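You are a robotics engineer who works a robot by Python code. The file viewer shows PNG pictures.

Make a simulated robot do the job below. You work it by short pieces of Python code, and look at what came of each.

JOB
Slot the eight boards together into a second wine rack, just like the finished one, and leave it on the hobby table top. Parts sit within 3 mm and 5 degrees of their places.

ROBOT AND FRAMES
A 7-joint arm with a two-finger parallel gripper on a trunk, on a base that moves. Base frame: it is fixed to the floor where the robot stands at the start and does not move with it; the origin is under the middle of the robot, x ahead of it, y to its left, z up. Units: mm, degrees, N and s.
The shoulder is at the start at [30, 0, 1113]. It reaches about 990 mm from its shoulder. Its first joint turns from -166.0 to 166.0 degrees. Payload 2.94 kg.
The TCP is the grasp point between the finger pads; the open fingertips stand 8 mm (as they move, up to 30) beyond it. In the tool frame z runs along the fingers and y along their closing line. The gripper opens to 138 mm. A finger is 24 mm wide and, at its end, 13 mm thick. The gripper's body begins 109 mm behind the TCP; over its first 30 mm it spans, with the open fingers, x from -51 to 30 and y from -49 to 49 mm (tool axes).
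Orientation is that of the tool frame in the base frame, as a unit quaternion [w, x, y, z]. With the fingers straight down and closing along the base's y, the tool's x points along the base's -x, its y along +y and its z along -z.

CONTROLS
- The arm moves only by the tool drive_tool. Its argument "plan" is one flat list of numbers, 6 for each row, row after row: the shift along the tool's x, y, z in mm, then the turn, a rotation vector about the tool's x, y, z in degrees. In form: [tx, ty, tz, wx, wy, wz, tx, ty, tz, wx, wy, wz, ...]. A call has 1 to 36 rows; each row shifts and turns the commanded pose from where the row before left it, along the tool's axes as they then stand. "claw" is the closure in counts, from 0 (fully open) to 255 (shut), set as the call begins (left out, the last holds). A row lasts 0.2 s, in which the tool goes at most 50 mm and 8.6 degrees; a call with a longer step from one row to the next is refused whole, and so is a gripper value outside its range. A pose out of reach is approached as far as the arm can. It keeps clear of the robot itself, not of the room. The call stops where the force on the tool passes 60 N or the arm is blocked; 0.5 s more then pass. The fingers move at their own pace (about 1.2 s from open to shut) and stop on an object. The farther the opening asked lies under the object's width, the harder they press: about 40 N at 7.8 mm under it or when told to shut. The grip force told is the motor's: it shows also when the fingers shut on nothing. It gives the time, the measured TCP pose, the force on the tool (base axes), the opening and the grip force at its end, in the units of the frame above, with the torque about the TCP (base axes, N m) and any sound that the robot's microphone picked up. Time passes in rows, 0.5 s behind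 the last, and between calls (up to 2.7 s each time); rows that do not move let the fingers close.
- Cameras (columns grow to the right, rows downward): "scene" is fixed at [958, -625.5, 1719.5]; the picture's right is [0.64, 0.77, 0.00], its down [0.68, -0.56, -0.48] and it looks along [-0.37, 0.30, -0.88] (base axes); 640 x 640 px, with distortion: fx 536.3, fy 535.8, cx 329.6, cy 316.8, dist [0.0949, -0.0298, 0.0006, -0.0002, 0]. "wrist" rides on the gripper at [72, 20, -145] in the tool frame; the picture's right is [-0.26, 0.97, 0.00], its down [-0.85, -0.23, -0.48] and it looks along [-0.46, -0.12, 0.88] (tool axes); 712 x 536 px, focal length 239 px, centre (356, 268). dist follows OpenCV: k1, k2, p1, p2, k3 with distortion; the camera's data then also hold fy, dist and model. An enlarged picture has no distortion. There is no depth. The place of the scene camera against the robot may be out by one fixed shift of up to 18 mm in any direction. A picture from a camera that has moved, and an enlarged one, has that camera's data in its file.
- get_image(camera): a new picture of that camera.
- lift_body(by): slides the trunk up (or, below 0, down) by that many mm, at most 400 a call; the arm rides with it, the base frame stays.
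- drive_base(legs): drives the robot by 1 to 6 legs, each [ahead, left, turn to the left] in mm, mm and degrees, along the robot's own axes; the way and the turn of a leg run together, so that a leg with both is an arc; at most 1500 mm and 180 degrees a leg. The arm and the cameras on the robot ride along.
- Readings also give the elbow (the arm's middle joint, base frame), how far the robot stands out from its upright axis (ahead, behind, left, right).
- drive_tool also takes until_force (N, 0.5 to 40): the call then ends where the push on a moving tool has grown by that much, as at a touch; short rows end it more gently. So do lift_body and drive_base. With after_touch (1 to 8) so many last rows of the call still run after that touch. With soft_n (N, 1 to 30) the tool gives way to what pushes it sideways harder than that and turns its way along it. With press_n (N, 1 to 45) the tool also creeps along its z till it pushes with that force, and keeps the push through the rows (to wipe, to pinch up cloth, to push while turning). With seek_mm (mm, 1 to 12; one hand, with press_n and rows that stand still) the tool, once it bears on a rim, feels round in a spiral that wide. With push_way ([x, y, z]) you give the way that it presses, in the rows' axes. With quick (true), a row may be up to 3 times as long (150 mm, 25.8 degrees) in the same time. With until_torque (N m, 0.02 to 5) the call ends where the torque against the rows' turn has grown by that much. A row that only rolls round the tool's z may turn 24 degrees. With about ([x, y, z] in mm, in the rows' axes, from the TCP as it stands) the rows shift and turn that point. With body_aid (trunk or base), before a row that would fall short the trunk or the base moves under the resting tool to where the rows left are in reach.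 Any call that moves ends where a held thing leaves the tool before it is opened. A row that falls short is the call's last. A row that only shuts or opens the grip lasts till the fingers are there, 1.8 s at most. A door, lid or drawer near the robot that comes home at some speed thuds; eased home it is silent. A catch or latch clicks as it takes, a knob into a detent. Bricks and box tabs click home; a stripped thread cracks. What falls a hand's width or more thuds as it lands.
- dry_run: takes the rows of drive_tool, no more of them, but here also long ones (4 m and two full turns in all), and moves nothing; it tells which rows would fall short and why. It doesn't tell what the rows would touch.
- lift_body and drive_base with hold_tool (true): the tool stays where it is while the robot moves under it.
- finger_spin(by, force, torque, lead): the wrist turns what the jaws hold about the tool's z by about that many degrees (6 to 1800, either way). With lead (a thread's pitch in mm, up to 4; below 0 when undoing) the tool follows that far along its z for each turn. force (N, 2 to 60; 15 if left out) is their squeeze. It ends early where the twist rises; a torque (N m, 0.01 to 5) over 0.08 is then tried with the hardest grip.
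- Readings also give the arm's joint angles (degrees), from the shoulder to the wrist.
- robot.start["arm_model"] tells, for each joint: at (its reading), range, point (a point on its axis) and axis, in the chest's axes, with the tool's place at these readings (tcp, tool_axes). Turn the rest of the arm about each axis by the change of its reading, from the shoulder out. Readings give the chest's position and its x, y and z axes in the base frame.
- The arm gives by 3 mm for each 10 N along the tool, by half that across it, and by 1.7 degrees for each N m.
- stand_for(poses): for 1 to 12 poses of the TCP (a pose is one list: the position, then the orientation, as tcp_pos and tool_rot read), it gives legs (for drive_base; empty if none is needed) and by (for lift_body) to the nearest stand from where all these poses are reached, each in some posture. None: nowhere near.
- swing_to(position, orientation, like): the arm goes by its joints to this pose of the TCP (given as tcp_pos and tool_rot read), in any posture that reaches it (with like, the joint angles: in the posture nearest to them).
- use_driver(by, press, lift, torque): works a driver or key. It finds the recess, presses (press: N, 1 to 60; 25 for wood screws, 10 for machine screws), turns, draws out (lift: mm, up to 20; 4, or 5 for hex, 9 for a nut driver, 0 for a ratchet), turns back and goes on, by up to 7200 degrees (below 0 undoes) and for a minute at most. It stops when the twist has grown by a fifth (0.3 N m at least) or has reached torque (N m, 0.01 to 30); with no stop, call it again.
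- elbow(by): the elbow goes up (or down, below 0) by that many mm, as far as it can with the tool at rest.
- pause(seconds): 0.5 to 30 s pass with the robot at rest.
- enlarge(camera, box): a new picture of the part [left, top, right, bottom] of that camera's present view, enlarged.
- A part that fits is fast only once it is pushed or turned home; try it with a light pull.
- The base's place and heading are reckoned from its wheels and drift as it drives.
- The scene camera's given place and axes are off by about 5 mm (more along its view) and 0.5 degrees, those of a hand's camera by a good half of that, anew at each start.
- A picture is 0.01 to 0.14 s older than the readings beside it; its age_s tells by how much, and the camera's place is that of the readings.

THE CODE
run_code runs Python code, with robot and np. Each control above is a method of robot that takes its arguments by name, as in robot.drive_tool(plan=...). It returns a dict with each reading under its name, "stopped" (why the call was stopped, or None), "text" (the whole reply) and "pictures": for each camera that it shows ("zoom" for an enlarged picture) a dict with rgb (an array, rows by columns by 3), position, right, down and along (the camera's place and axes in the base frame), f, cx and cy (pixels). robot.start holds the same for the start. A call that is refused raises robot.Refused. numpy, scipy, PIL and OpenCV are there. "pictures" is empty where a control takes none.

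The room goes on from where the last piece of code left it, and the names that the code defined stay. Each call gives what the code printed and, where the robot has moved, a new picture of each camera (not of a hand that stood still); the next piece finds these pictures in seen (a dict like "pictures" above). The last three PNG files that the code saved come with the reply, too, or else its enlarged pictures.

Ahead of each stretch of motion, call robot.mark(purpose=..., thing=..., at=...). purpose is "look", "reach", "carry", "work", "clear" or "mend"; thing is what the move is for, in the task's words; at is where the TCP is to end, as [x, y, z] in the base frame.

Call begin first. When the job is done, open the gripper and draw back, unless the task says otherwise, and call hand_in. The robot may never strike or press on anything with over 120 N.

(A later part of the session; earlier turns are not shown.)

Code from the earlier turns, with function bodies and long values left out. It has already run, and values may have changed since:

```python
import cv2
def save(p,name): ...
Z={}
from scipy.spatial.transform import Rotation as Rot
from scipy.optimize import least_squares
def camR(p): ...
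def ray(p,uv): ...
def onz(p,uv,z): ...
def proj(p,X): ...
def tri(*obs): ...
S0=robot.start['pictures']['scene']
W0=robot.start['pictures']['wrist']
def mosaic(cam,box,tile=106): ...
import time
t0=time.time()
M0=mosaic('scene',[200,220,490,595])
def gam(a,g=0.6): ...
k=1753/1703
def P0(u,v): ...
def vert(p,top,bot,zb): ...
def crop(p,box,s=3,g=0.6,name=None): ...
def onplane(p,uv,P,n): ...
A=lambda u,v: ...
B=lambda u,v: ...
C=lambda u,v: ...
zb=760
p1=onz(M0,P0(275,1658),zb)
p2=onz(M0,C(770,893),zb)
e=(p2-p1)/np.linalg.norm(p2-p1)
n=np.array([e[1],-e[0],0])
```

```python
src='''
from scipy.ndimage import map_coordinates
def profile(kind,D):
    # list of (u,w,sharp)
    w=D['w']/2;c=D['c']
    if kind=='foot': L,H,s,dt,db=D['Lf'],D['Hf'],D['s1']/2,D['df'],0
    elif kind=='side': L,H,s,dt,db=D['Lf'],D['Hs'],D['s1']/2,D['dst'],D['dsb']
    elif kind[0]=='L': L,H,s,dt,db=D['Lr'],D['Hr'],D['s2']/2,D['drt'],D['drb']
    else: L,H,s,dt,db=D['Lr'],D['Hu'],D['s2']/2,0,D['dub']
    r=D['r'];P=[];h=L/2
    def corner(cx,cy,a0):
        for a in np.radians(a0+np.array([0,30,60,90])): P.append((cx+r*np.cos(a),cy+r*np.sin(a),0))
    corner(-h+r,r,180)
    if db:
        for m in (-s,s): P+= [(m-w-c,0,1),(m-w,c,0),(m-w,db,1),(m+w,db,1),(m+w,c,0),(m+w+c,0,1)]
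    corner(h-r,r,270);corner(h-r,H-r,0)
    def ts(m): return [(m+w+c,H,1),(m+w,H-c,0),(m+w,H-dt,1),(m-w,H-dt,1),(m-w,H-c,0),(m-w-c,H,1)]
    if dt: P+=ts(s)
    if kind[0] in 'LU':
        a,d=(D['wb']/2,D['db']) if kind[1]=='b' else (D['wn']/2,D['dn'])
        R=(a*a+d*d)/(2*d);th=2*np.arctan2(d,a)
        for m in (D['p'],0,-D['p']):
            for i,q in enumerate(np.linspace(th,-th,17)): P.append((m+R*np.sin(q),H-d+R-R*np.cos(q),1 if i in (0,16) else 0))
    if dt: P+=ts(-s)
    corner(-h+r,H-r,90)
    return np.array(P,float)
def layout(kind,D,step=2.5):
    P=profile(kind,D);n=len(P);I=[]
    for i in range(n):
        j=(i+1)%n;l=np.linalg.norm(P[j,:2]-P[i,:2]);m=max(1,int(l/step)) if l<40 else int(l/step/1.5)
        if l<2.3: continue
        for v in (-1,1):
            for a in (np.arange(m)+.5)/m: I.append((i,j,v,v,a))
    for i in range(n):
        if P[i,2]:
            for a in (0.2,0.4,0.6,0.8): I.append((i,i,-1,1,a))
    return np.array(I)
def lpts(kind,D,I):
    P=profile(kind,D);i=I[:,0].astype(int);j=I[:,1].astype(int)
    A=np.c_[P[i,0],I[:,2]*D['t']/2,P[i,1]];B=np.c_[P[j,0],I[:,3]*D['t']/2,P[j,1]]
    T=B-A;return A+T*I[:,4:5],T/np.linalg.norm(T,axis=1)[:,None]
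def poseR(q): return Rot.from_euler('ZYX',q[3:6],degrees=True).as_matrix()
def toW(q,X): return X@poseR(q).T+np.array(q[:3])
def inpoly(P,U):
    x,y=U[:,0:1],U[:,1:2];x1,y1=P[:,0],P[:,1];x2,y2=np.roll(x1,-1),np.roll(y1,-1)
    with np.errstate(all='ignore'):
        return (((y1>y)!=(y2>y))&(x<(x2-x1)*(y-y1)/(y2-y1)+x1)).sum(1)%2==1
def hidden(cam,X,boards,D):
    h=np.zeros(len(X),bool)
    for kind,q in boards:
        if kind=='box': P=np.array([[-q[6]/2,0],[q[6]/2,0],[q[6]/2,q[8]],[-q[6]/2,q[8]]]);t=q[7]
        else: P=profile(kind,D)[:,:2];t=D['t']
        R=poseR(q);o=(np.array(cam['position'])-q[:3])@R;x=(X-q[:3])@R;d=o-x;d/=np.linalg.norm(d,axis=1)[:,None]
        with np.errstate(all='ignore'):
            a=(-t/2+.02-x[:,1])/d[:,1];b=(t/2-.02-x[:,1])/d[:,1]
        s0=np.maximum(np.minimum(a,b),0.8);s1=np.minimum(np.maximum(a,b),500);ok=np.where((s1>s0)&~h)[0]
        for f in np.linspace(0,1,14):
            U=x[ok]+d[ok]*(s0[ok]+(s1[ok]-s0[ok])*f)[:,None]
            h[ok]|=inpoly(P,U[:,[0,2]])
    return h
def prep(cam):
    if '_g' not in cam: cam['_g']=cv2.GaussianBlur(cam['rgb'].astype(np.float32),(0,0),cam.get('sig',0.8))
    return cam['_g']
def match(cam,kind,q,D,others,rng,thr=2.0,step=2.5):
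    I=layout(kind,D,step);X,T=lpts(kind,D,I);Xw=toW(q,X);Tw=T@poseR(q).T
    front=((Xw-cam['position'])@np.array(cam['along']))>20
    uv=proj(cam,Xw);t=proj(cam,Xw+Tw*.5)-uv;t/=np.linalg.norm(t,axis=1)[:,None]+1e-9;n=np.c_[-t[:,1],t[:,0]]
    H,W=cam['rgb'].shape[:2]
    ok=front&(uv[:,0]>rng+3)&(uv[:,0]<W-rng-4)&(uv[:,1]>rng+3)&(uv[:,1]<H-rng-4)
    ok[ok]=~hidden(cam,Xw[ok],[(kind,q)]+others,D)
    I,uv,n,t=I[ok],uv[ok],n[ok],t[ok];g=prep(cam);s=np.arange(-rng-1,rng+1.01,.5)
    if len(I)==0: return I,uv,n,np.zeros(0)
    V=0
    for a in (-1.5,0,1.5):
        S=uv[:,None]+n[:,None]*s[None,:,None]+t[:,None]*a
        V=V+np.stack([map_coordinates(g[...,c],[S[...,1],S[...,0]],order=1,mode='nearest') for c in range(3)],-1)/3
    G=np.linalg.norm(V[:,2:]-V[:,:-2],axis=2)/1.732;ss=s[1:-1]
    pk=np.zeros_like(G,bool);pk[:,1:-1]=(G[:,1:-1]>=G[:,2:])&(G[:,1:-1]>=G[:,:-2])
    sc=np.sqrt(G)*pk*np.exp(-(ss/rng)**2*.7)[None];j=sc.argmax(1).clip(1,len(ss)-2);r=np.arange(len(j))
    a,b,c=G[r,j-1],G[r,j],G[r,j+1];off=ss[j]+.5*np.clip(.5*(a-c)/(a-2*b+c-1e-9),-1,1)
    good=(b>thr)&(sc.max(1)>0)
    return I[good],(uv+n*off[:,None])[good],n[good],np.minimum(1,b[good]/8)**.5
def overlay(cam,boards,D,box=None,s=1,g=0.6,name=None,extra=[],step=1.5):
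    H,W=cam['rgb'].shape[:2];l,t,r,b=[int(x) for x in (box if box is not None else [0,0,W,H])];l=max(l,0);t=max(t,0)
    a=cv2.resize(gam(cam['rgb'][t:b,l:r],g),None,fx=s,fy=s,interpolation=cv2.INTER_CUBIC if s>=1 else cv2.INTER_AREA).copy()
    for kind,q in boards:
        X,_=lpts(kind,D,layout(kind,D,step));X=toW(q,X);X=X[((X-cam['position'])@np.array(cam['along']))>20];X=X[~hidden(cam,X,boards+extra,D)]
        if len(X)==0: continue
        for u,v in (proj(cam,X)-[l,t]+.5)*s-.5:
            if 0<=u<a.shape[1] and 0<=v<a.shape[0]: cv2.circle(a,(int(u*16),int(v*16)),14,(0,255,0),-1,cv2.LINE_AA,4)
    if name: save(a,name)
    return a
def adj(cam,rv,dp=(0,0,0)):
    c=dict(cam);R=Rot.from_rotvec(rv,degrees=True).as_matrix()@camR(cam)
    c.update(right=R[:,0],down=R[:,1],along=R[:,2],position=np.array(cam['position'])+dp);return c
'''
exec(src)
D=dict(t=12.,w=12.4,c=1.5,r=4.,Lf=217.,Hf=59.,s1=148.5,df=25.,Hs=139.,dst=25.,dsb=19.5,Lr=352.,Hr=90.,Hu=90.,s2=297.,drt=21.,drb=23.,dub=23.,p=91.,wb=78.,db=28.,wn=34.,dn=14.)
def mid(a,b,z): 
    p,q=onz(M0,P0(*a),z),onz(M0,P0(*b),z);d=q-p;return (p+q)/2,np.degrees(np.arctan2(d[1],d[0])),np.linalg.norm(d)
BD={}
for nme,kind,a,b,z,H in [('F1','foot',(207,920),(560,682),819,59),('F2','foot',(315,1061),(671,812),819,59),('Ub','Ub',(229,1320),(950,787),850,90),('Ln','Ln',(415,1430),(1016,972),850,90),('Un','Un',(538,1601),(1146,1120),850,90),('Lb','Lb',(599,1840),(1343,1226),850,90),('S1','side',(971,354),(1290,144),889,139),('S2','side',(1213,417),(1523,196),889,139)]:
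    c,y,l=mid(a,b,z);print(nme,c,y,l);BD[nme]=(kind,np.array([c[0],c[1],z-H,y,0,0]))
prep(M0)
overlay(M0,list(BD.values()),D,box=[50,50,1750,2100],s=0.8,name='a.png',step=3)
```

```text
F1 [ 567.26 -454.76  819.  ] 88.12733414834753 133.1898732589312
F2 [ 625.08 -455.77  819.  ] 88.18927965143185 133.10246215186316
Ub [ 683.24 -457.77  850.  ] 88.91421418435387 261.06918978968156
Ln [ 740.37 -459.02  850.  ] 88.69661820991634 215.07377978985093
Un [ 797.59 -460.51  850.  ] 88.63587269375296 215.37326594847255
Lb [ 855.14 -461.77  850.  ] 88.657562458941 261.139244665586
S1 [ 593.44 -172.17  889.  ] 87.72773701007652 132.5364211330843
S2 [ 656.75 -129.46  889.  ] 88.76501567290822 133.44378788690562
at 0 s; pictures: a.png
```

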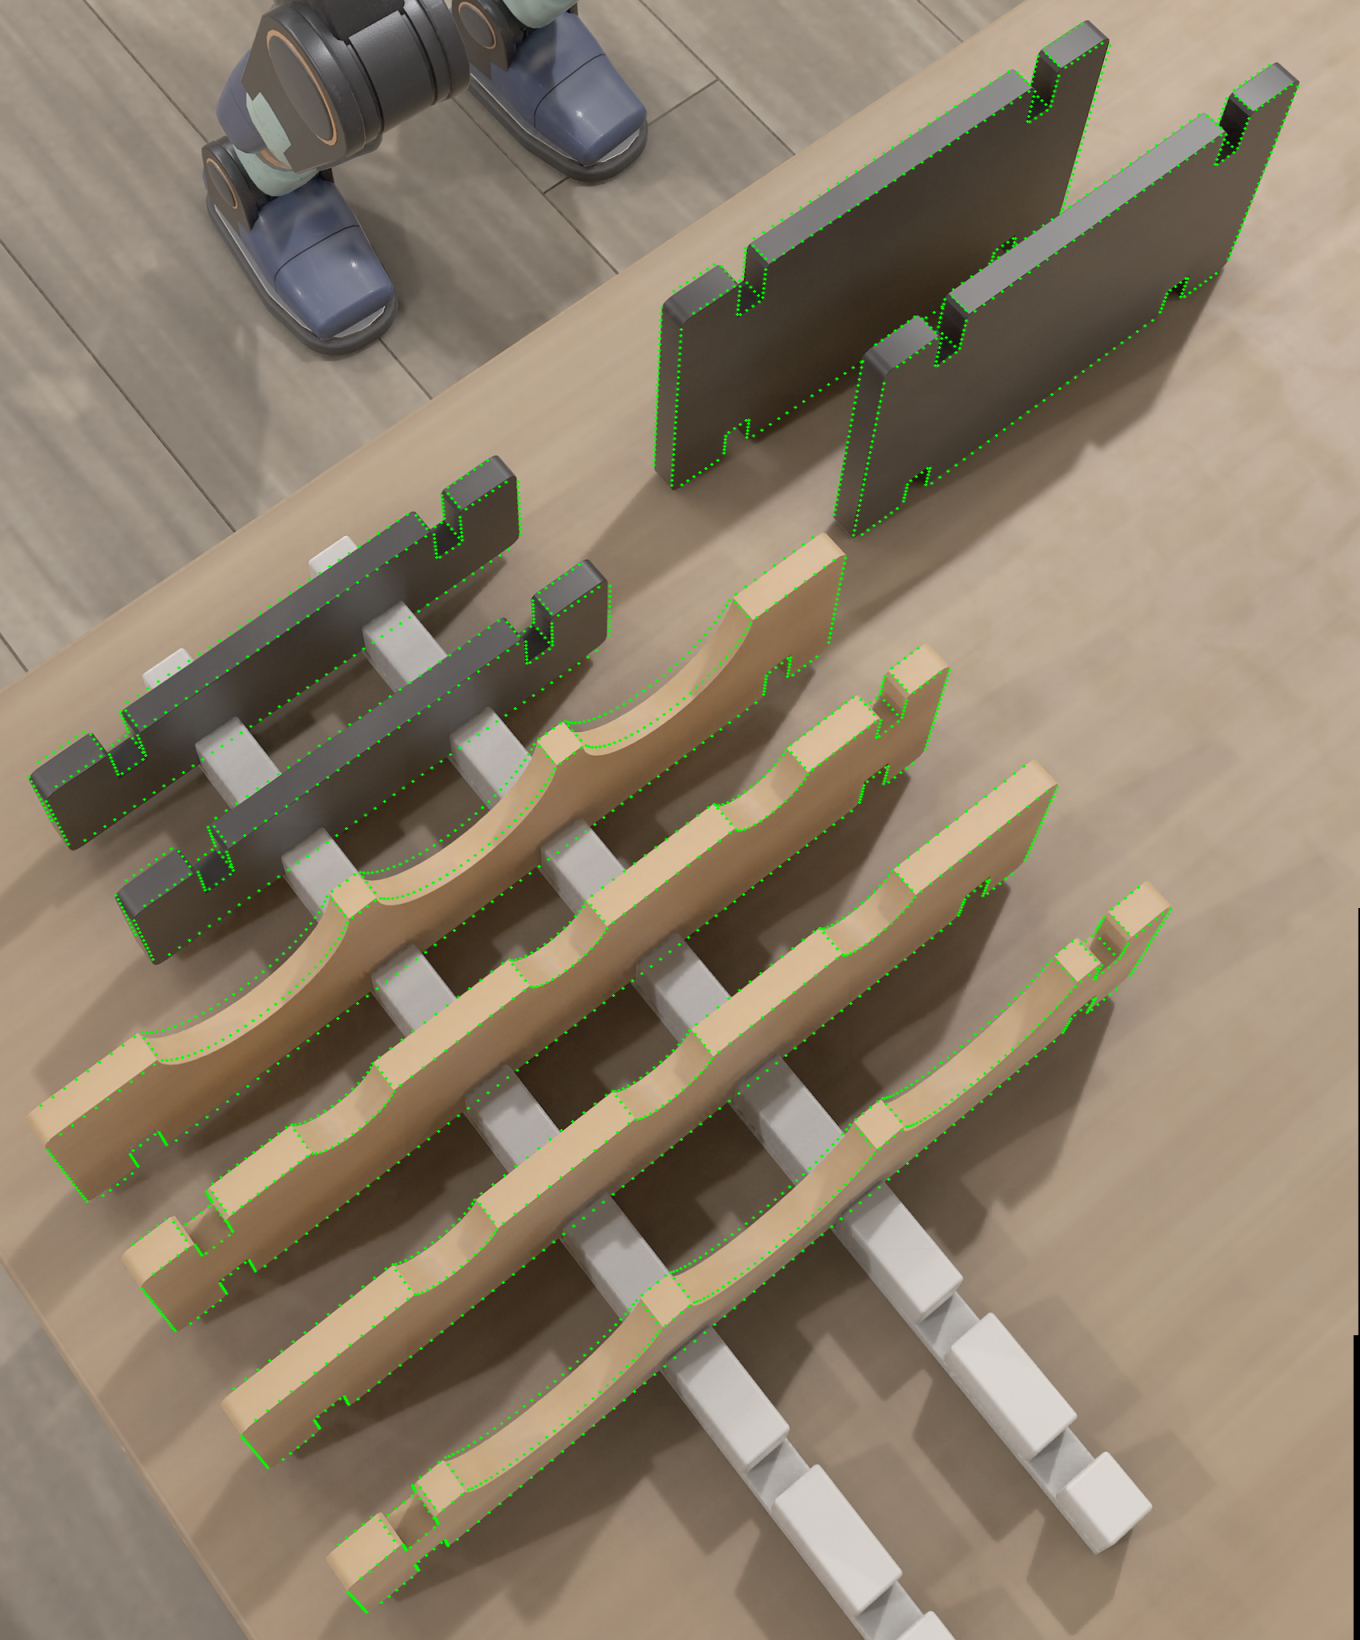

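```python
D['db']=34;D['dn']=15
names=list(BD);keys=list(D)
combs=[('box',np.array([770,-502.5,750,-1.3,0,0,460,19,31.])),('box',np.array([772,-417,750,-1.3,0,0,460,19,31.]))]
def unpack(x):
    d=dict(zip(keys,x[:len(keys)]));i=len(keys);rv=np.r_[x[i:i+2],0];zs=x[i+2];i+=3;bd={}
    for nme in names:
        a=x[i:i+4];i+=4;side=nme[0]=='S'
        bd[nme]=(BD[nme][0],np.array([a[0],a[1],750 if side else zs,a[2],0,0 if side else a[3]]))
    return d,rv,bd
x=np.r_[[D[k_] for k_ in keys],0,0,760,np.concatenate([[BD[n][1][0],BD[n][1][1],BD[n][1][3],0] for n in names])];x0=x.copy()
for rng in (9,6,4,3,2.5):
    d,rv,bd=unpack(x);cam=adj(M0,rv)
    ms={n:match(cam,*bd[n],d,[bd[m] for m in names if m!=n]+combs,rng) for n in names}
    def res(x):
        d,rv,bd=unpack(x);cam=adj(M0,rv);r=[]
        for n in names:
            I,uv,nn,w=ms[n];X,_=lpts(bd[n][0],d,I);r.append(((proj(cam,toW(bd[n][1],X))-uv)*nn).sum(1)*w)
        return np.concatenate(r+[(x-x0)*.05])
    s=least_squares(res,x,loss='cauchy',f_scale=max(.5,rng/5));x=s.x;print(rng,len(s.fun),np.median(abs(s.fun)))
d,rv,bd=unpack(x);print({k_:round(v,2) for k_,v in d.items()},rv)
for n in names: print(n,bd[n][1])
D1,rv1,BD1=d,rv,bd
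overlay(adj(M0,rv),list(bd.values()),d,box=[820,50,1700,1100],s=1.4,name='a.png',extra=combs,step=2)
```

```text
9 3089 0.1993099759753214
6 3361 0.17169875742116772
4 3360 0.1657370405932484
3 3405 0.15866228105496938
2.5 3402 0.15544866858419765
{'t': np.float64(11.64), 'w': np.float64(12.55), 'c': np.float64(1.35), 'r': np.float64(4.81), 'Lf': np.float64(217.97), 'Hf': np.float64(59.38), 's1': np.float64(148.84), 'df': np.float64(25.08), 'Hs': np.float64(138.79), 'dst': np.float64(25.32), 'dsb': np.float64(19.52), 'Lr': np.float64(352.47), 'Hr': np.float64(90.05), 'Hu': np.float64(89.87), 's2': np.float64(297.21), 'drt': np.float64(19.99), 'drb': np.float64(24.93), 'dub': np.float64(25.01), 'p': np.float64(91.13), 'wb': np.float64(79.34), 'db': np.float64(37.91), 'wn': np.float64(33.56), 'dn': np.float64(14.86)} [-0.03 -0.01  0.  ]
F1 [ 567.55 -455.39  759.02   88.74    0.      0.01]
F2 [ 625.06 -456.63  759.02   88.75    0.     -0.05]
Ub [ 682.63 -458.04  759.02   88.74    0.      0.1 ]
Ln [ 740.18 -459.33  759.02   88.73    0.      0.07]
Un [ 797.64 -460.56  759.02   88.72    0.      0.01]
Lb [ 855.11 -461.93  759.02   88.74    0.     -0.06]
S1 [ 593.59 -172.81  750.     88.13    0.      0.  ]
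S2 [ 656.72 -129.77  750.     88.66    0.      0.  ]
at 0 s; pictures: a.png
```

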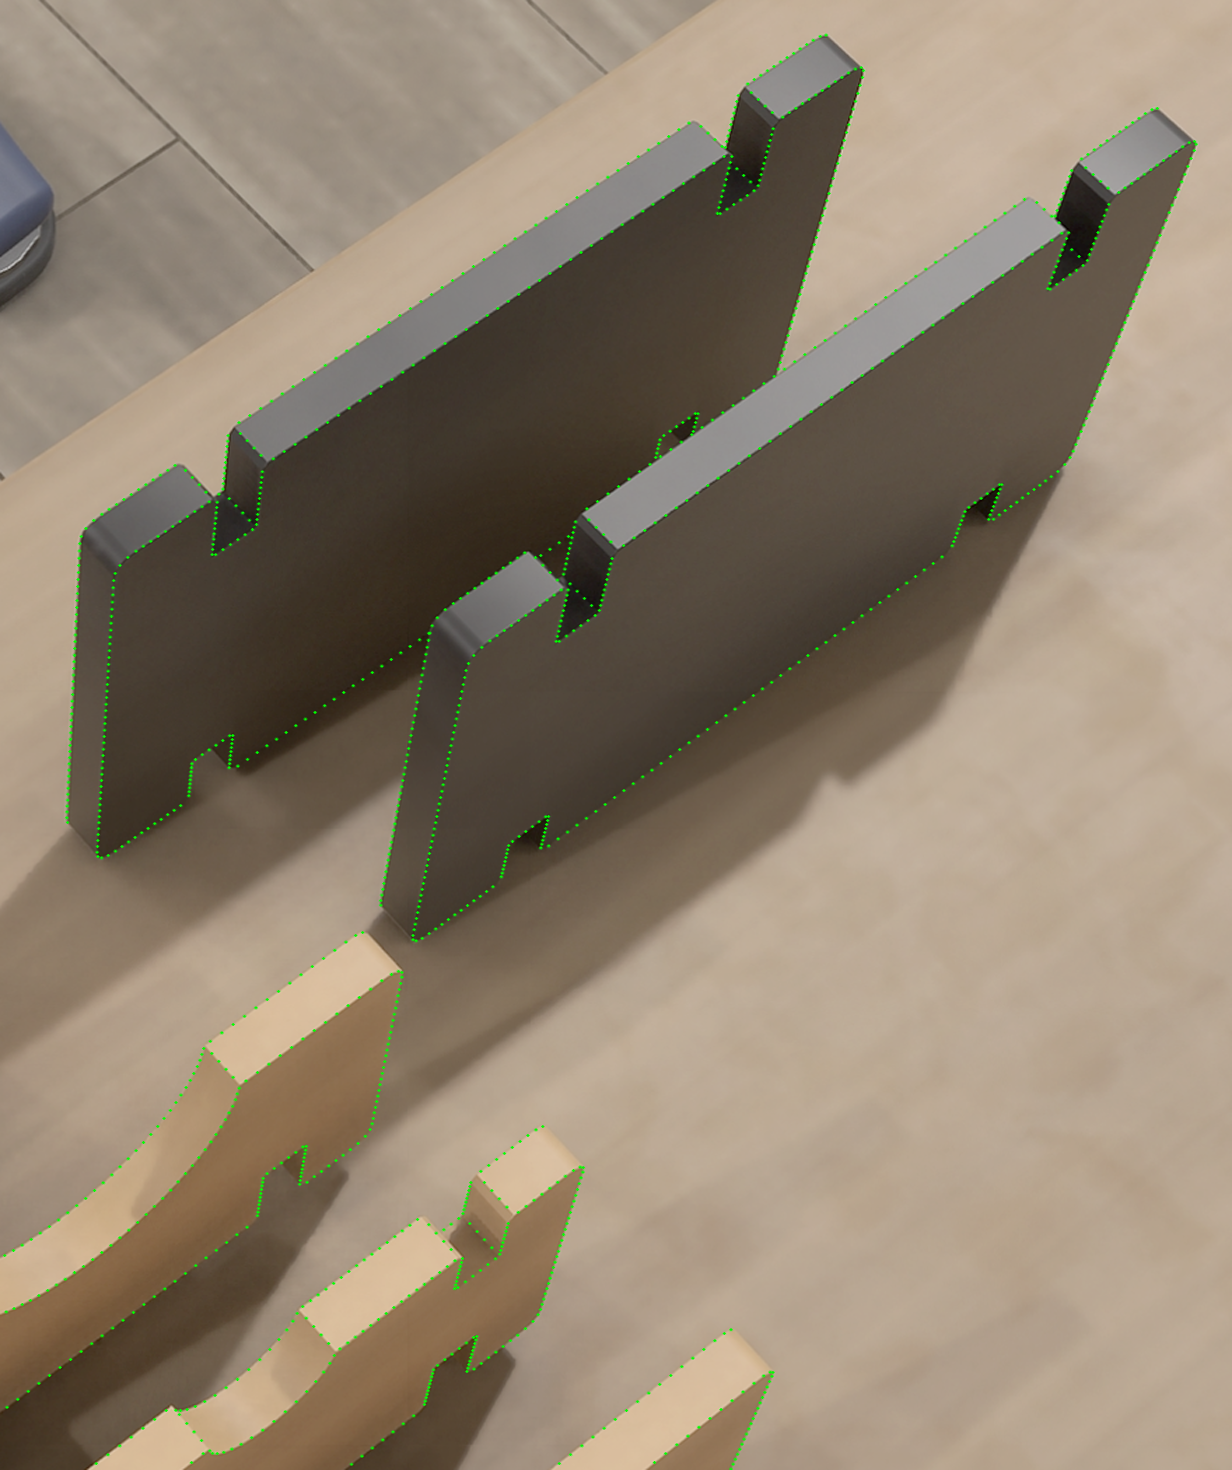

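```python
D={k_:float(v) for k_,v in D1.items()};BD=dict(BD1)
def rack(cx,cy,z,yaw,kinds=('Ln','Lb','Ub','Un')):
    # yaw: direction of the feet; kinds: lower near, lower far, upper near, upper far
    R=Rot.from_euler('z',yaw,degrees=True).as_matrix();c=np.array([cx,cy,z]);o={}
    z1=D['Hf']-D['df']-D['drb'];z2=z1+D['Hr']-D['drt']-D['dsb'];z3=z2+D['Hs']-D['dst']-D['dub']
    def add(n,kind,p,a): o[n]=(kind,np.r_[c+R@np.array(p,float),yaw+a,0,0])
    add('fR','foot',[0,-D['s2']/2,0],0);add('fL','foot',[0,D['s2']/2,0],0)
    add('ln',kinds[0],[-D['s1']/2,0,z1],90);add('lf',kinds[1],[D['s1']/2,0,z1],90)
    add('sR','side',[0,-D['s2']/2,z2],0);add('sL','side',[0,D['s2']/2,z2],0)
    add('un',kinds[2],[-D['s1']/2,0,z3],90);add('uf',kinds[3],[D['s1']/2,0,z3],90)
    return o
print(onz(Z['a2'],(392,410),751),onz(Z['a2'],(640,622),750),onz(Z['a2'],(459,323),809.6),onz(Z['a2'],(640,473),809.6))
WM0=mosaic('wrist',[300,300,712,536],tile=150);WM0['sig']=1.0
print(WM0['rgb'].shape)
c=onz(Z['a2'],(392,410),751)
rk=rack(c[0]+109+3.4,c[1]+154.5-2.4,750,-1.27)
print(rk)
overlay(WM0,list(rk.values())+[BD['F1'],BD['S1'],BD['S2']],D,s=1,name='a.png',step=3)
```

```text
[836.19 189.03 751.  ] [955.27 185.13 750.  ] [835.44 190.8  809.6 ] [918.39 187.65 809.6 ]
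(1007, 1757, 3)
{'fR': ('foot', array([945.3 , 192.56, 750.  ,  -1.27,   0.  ,   0.  ])), 'fL': ('foot', array([951.88, 489.7 , 750.  ,  -1.27,   0.  ,   0.  ])), 'ln': ('Ln', array([874.19, 342.78, 759.37,  88.73,   0.  ,   0.  ])), 'lf': ('Lb', array([1022.99,  339.48,  759.37,   88.73,    0.  ,    0.  ])), 'sR': ('side', array([945.3 , 192.56, 809.91,  -1.27,   0.  ,   0.  ])), 'sL': ('side', array([951.88, 489.7 , 809.91,  -1.27,   0.  ,   0.  ])), 'un': ('Ub', array([874.19, 342.78, 898.37,  88.73,   0.  ,   0.  ])), 'uf': ('Un', array([1022.99,  339.48,  898.37,   88.73,    0.  ,    0.  ]))}
at 0 s; pictures: a.png
```

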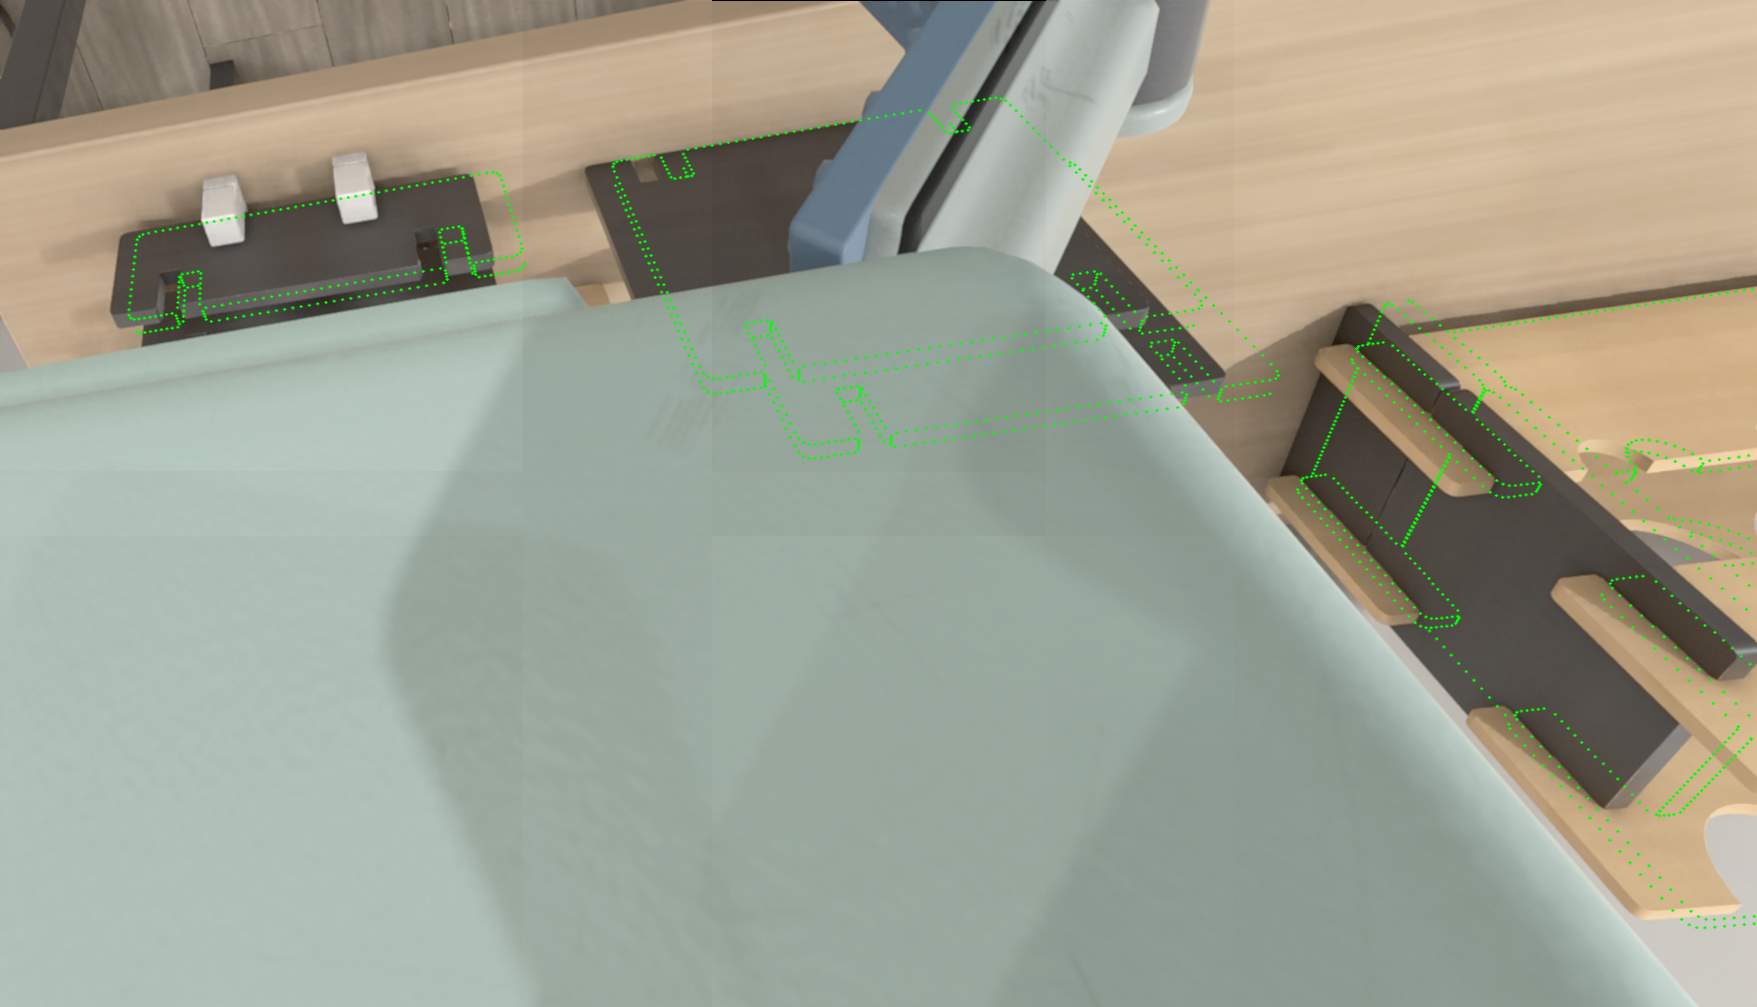

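```python
rk=rack(c[0]+109+4.9,c[1]+154.5-3.4,750,-1.9,('Ln','Lb','Un','Ub'))
h=D['t']/2;L=D['Lf']/2;s_=D['s1']/2
cor=[(toW(BD['F1'][1],np.array([-s_-6.2,h,34.3])),(159,274)),(toW(BD['F1'][1],np.array([s_-6.2,h,34.3])),(415,232)),(toW(BD['F1'][1],np.array([L-1.4,h,1.4])),(473,176)),(toW(BD['F1'][1],np.array([-L+1.4,h,58])),(112,315)),
(toW(BD['S1'][1],np.array([-L+1.4,h,1.4])),(586,168)),(toW(BD['S2'][1],np.array([L-1.4,h,137.4])),(1224,374)),(toW(rk['fR'][1],np.array([-L+1.4,-h,1.4])),(1349,305)),(toW(rk['sR'][1],np.array([-L+1.4,-h,137.4])),(1750,654)),(toW(rk['sR'][1],np.array([L-1.4,-h,137.4])),(1605,807)),(toW(rk['uf'][1],np.array([-175,h,88.6])),(1645,912))]
def res(x):
    cam=adj(WM0,x[:3],x[3:]);return np.r_[np.concatenate([proj(cam,X)[0]-uv for X,uv in cor])/1.5,x[:3]/.5]
s=least_squares(res,np.zeros(6));print(s.x,s.fun)
cam=adj(WM0,s.x[:3],s.x[3:])
overlay(cam,list(rk.values())+[BD['F1'],BD['S1'],BD['S2']],D,box=[1200,250,1757,1000],s=1.6,name='a.png',step=3)
print(proj(S0,robot.start['tcp_pos']))
G0=mosaic('scene',[50,0,210,150]);save(gam(G0['rgb']),'b.png')
G1=robot.enlarge(camera='scene',box=[150,0,460,310])['pictures']['zoom'];save(gam(G1['rgb']),'c.png')
```

```text
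[ -0.69  -0.2   -1.05 -13.33  29.22  10.5 ] [  2.49   1.23  -2.13   0.06  -2.26   0.26   1.8    2.18  -1.28  -0.93   1.13  -1.07   7.85  -4.15  -0.6   -4.71 -12.97  15.37   6.1   -6.9   -1.39  -0.39
  -2.11]
[[144.95 123.32]]
at 0 s; pictures: a.png, b.png, c.png
```

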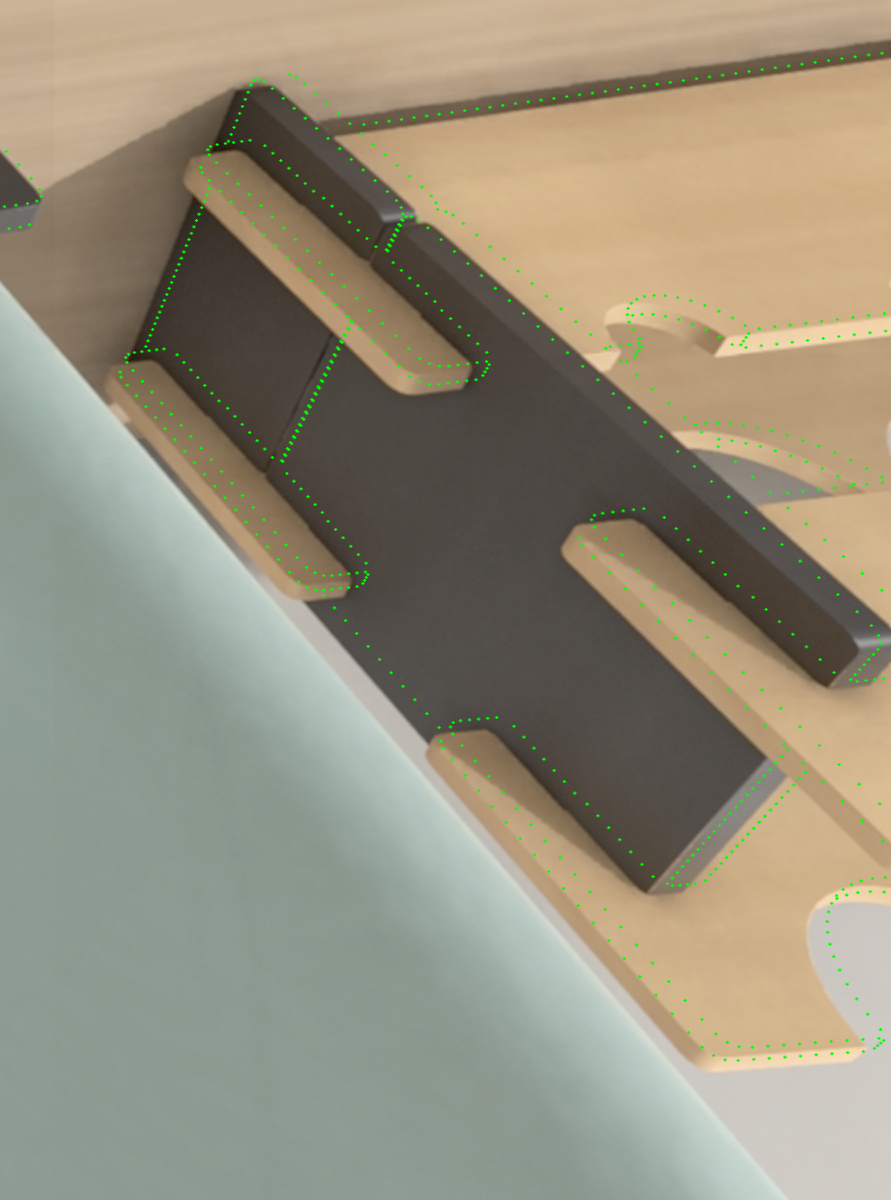

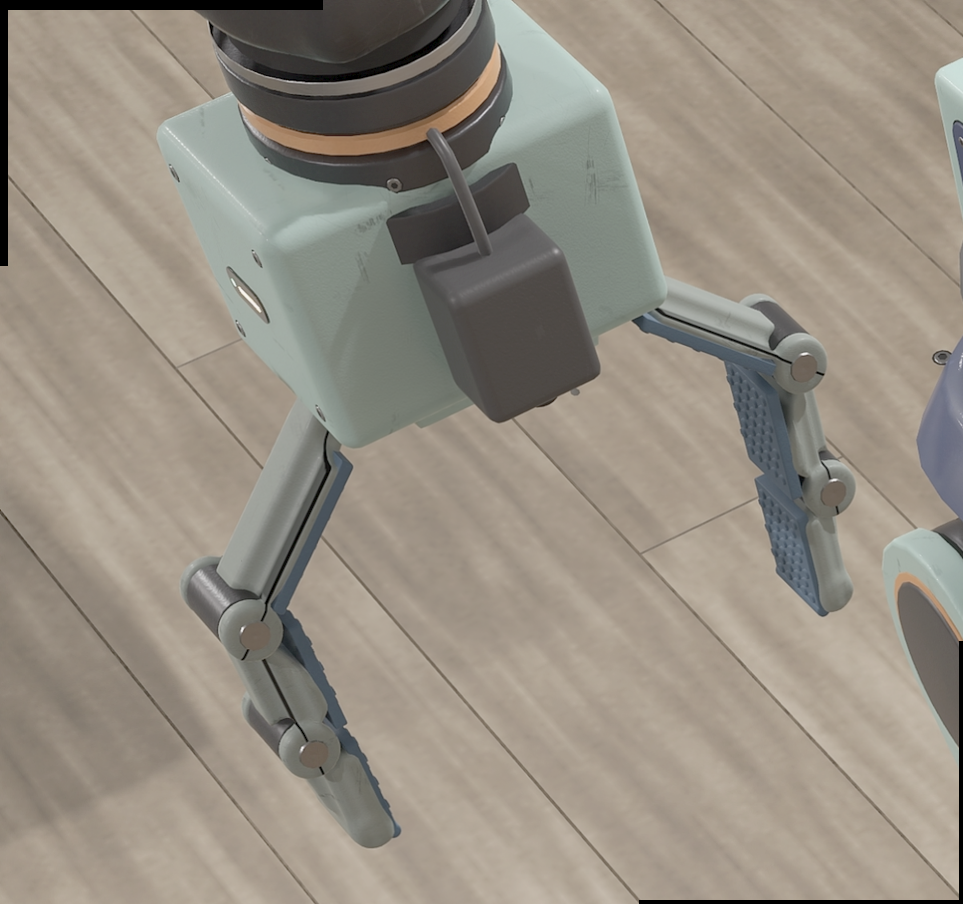

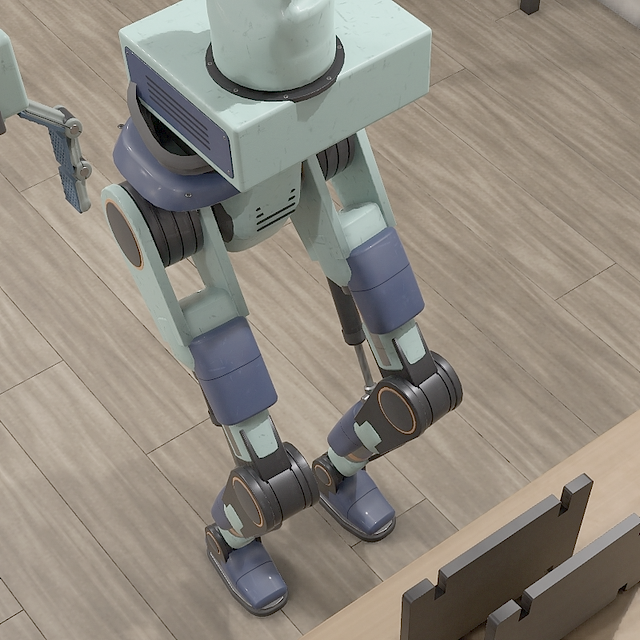

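```python
cor[8]=(toW(rk['sR'][1],np.array([s_-6.2,-h,138.8])),(1605,807))
s=least_squares(res,np.zeros(6));print(s.x,s.fun)
print('knee',tri((G1,(246,500)),(W0,(427,132))),tri((G1,(396,408)),(W0,(531,104))))
print('thigh',tri((G1,(277,400)),(W0,(503,60))))
print('chest',onz(G1,(238,130),973),onz(G1,(431,28),973))
for uv in [(153.5,408),(250,343),(400,242),(588,116)]: print(onz(S0,uv,750))
def Rtool(yaw):
    # yaw = heading of tool x in the base frame, fingers down
    a=np.radians(yaw);x=np.array([np.cos(a),np.sin(a),0]);z=np.array([0,0,-1.]);return np.c_[x,np.cross(z,x),z]
def q_of(R): q=Rot.from_matrix(R).as_quat();return [float(q[3]),float(q[0]),float(q[1]),float(q[2])]
def R_of(q): return Rot.from_quat([q[1],q[2],q[3],q[0]]).as_matrix()
poses=[[570,-470,810]+q_of(Rtool(90)),[860,-476,810]+q_of(Rtool(90)),[860,-476,1000]+q_of(Rtool(90)),[795,80,800]+q_of(Rtool(180)),[795,80,1020]+q_of(Rtool(180)),[870,-70,810]+q_of(Rtool(90)),[870,-70,1040]+q_of(Rtool(90)),[595,-185,1030]+q_of(Rtool(90))]
print(robot.stand_for(poses=poses)['text'])
W1=robot.enlarge(camera='wrist',box=[270,130,712,400])['pictures']['zoom'];save(gam(W1['rgb']),'c.png')
```

```text
[-0.25  0.16 -0.16 -6.78 17.62 10.34] [ 0.95  0.08 -1.36 -0.7  -1.41 -0.33 -0.23  1.09 -0.29 -0.93  2.83  0.64  3.23  0.07 -4.84 -1.14  0.57  3.22  1.18 -1.89 -0.5   0.32 -0.32]
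knee (array([ 139.34, -181.43,  461.71]), [8.6, 8.6]) (array([145.36,  86.63, 455.79]), [9.1, 9.1])
thigh (array([ 41.05, -30.04, 492.99]), [14.0, 14.0])
chest [ 93.43 -86.87 973.  ] [ 90.29 176.77 973.  ]
[ 490.54 -665.2   750.  ]
[ 494.64 -449.79  750.  ]
[503.2  -47.63 750.  ]
[519.15 573.25 750.  ]
legs: [[375.0, -150.0, 0.0]]
by: 0.0
at 0 s; pictures: scene, wrist, c.png
```

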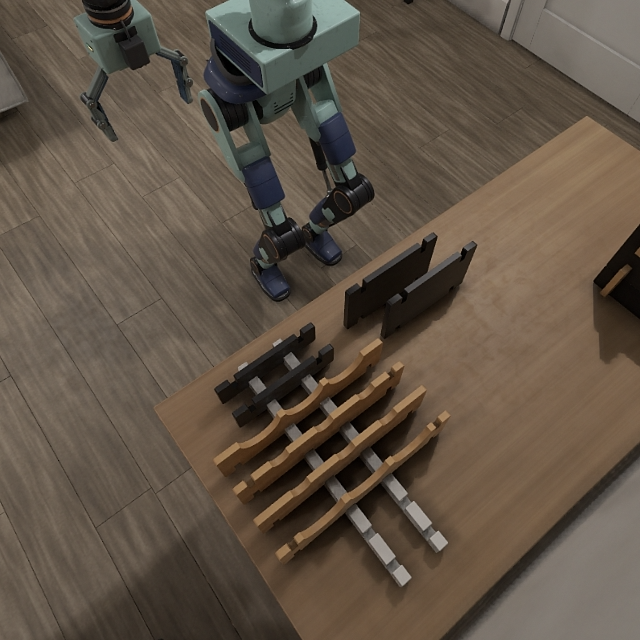

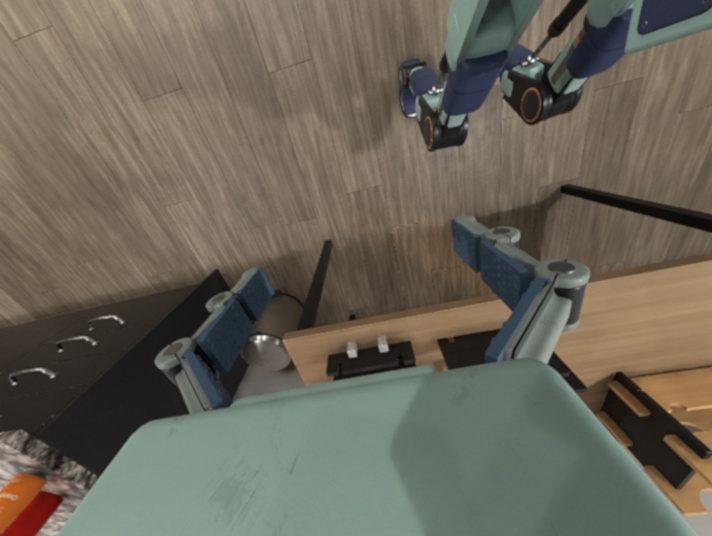

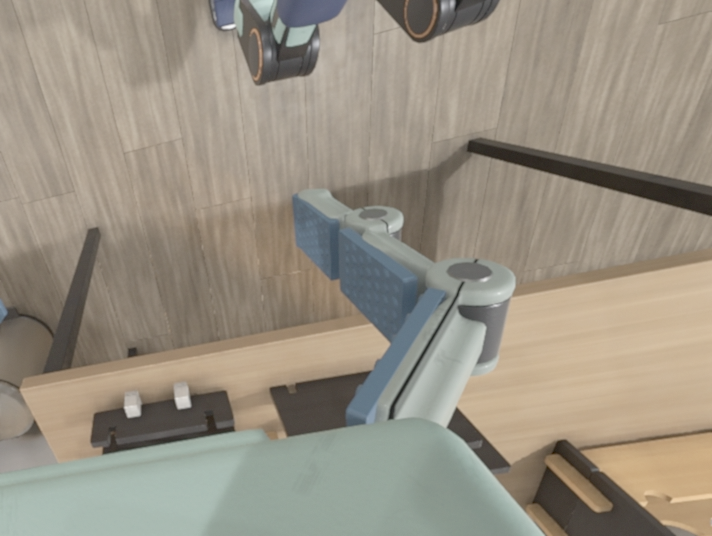

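```python
robot.mark(purpose='reach',thing='boards on the hobby table',at=[450,-635,1046])
r=robot.drive_base(legs=[[275,-240,0]]);print(r['text'])
last=r
```

```text
t: 2.8
tcp_pos: [448.9, -640.3, 1047.0]
tool_rot: [0.0, 0.003, 1.0, 0.0]
wrist_force: [0.0, 0.0, 0.3]
wrist_torque: [-0.03, -0.03, -0.02]
opening: 138.1
finger_force: 0.0
joint angles: [71.6, 10.6, 2.0, 108.8, -0.4, 60.7, -69.4]
elbow: [337.9, -339.0, 1462.8]
trunk travel left (down, up): [-333.0, 120.0]
robot x, y, heading: [273.5, -242.6, -0.2]
stands out: [283.0, 283.0, 283.0, 488.0]
chest position: [275.4, -243.3, 1112.6]
chest axes: [[1.0, -0.005, 0.0002], [0.005, 1.0, -0.0001], [-0.0002, 0.0001, 1.0]]
at 3 s; pictures: scene, wrist
```

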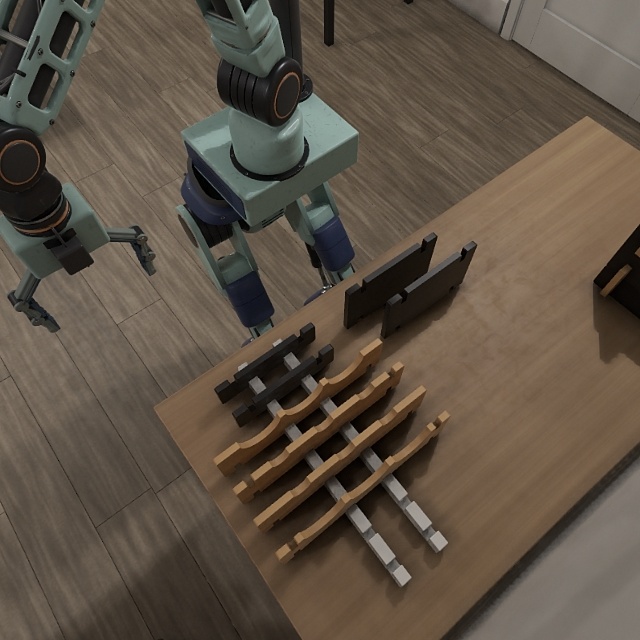

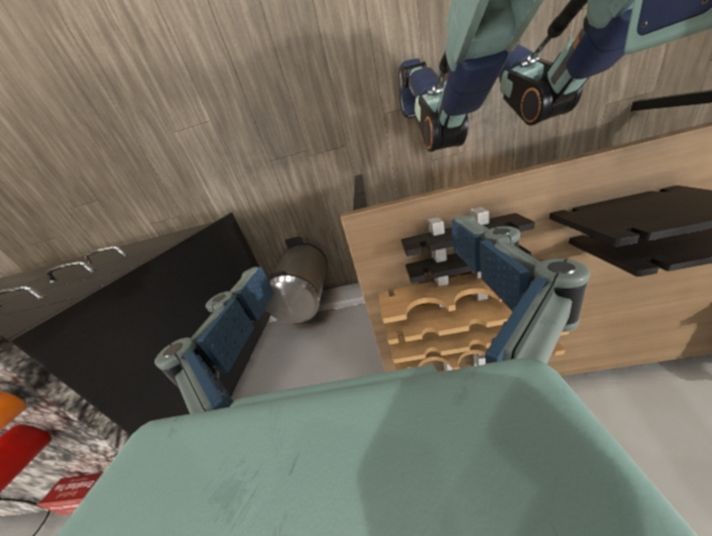

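```python
src2='''
def fitcam(cam0,boards,x0=None,rngs=(14,9,6,4,3),extra=[],thr=1.5):
    prep(cam0);x=np.zeros(6) if x0 is None else np.array(x0,float);xi=x.copy();bl=list(boards.values())
    for rng in rngs:
        cam=adj(cam0,x[:3],x[3:]);X=[];U=[];N=[];Wt=[]
        for i,(kind,q) in enumerate(bl):
            I,uv,n,w=match(cam,kind,q,D,bl[:i]+bl[i+1:]+extra,rng,thr)
            if 'mask' in cam0 and len(I):
                ok=~cam0['mask'][uv[:,1].astype(int),uv[:,0].astype(int)];I,uv,n,w=I[ok],uv[ok],n[ok],w[ok]
            if len(I): X.append(toW(q,lpts(kind,D,I)[0]));U.append(uv);N.append(n);Wt.append(w)
        X,U,N,Wt=map(np.concatenate,(X,U,N,Wt))
        f=lambda x:((proj(adj(cam0,x[:3],x[3:]),X)-U)*N).sum(1)*Wt
        s=least_squares(f,x,loss='cauchy',f_scale=max(.6,rng/5));x=s.x
    print('fitcam',x,len(X),'med',round(float(np.median(abs(s.fun))),2))
    return adj(cam0,x[:3],x[3:]),x
'''
exec(src2)
WM1=mosaic('wrist',[360,170,712,380],tile=150);WM1['sig']=1.0
cam=adj(WM1,[-.25,.16,-.16],[-6.8,17.6,10.3])
overlay(cam,list(BD.values()),D,s=1,name='a.png',step=3)
```

```text
at 3 s; pictures: a.png
```

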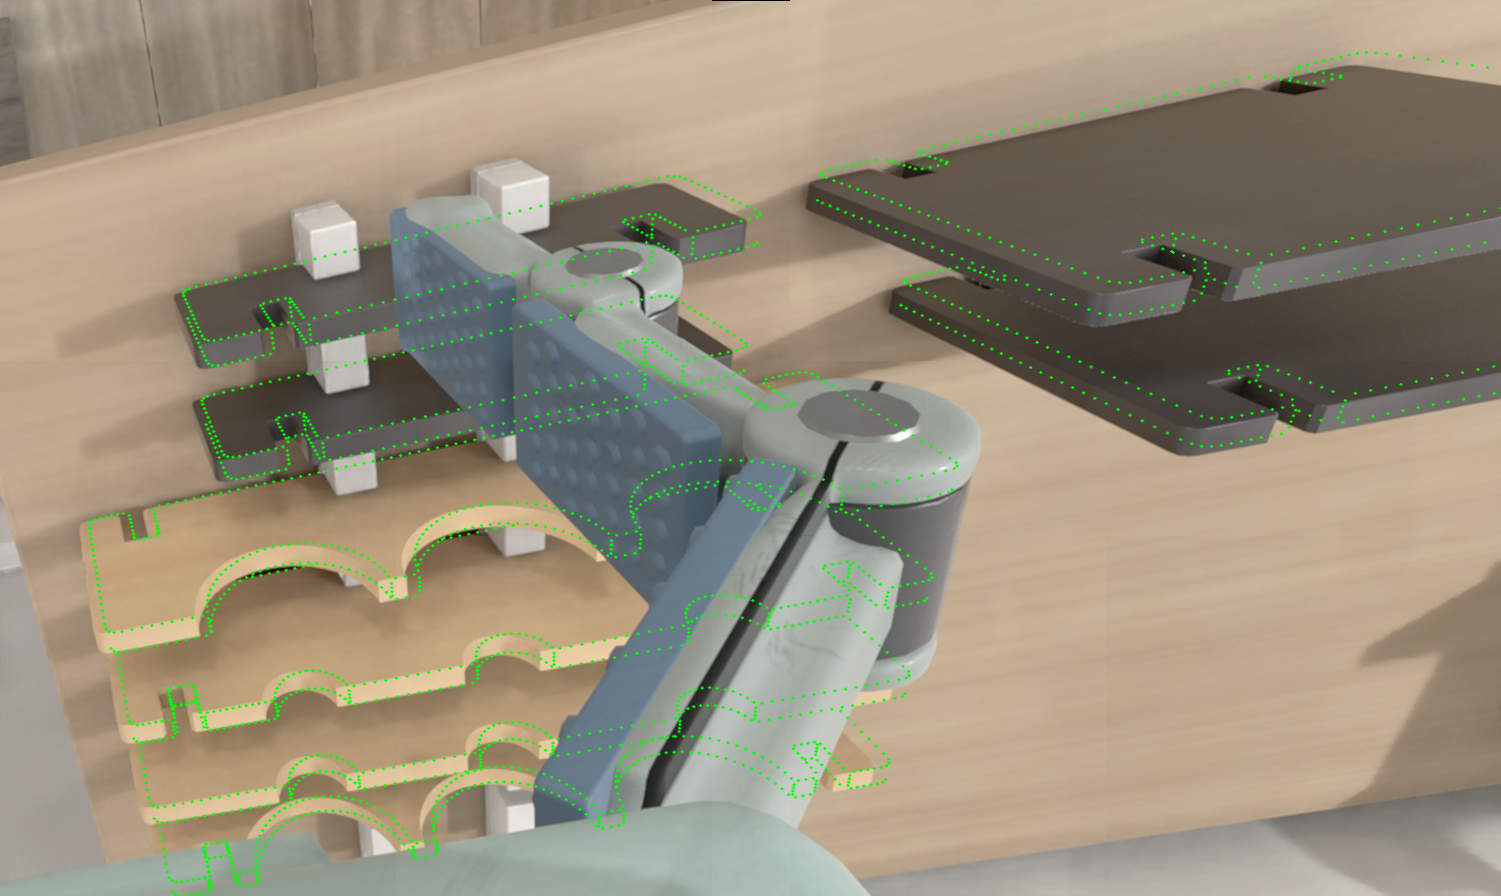

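```python
m=np.zeros(WM1['rgb'].shape[:2],np.uint8)
cv2.fillPoly(m,[np.array([(385,205),(480,190),(690,245),(690,330),(990,400),(940,680),(820,830),(880,896),(0,896),(0,870),(530,810),(530,770),(640,605),(395,350)])],1);WM1['mask']=m>0
cam,x=fitcam(WM1,BD,[-.25,.16,-.16,-6.8,20,12],rngs=(28,20,14,9,6,4,3),extra=combs)
overlay(cam,list(BD.values()),D,s=1,name='a.png',step=3)
OBS=[(last,WM1,cam)]
print(WM1['position'],last['tcp_pos'],last['tool_rot'])
Rt=R_of(last['tool_rot']);print(Rt.T@(WM1['position']-last['tcp_pos']));print(np.round(Rt.T@camR(WM1),4).tolist())
Rt=R_of(robot.start['tool_rot']);print(Rt.T@(W0['position']-robot.start['tcp_pos']));print(np.round(Rt.T@camR(W0),4).tolist())
```

```text
fitcam [-0.45  0.18  0.17 -7.52 22.33 12.17] 1618 med 0.39
[ 376.3 -622.4 1192.5] [448.9, -640.3, 1047.0] [0.0, 0.003, 1.0, 0.0]
[  72.71   17.46 -145.5 ]
[[-0.2612, -0.8485, -0.4603], [0.9653, -0.2305, -0.1228], [-0.0019, -0.4764, 0.8792]]
[  71.06   17.95 -146.44]
[[-0.2638, -0.8483, -0.4591], [0.9646, -0.2332, -0.1233], [-0.0025, -0.4754, 0.8798]]
at 3 s; pictures: a.png
```

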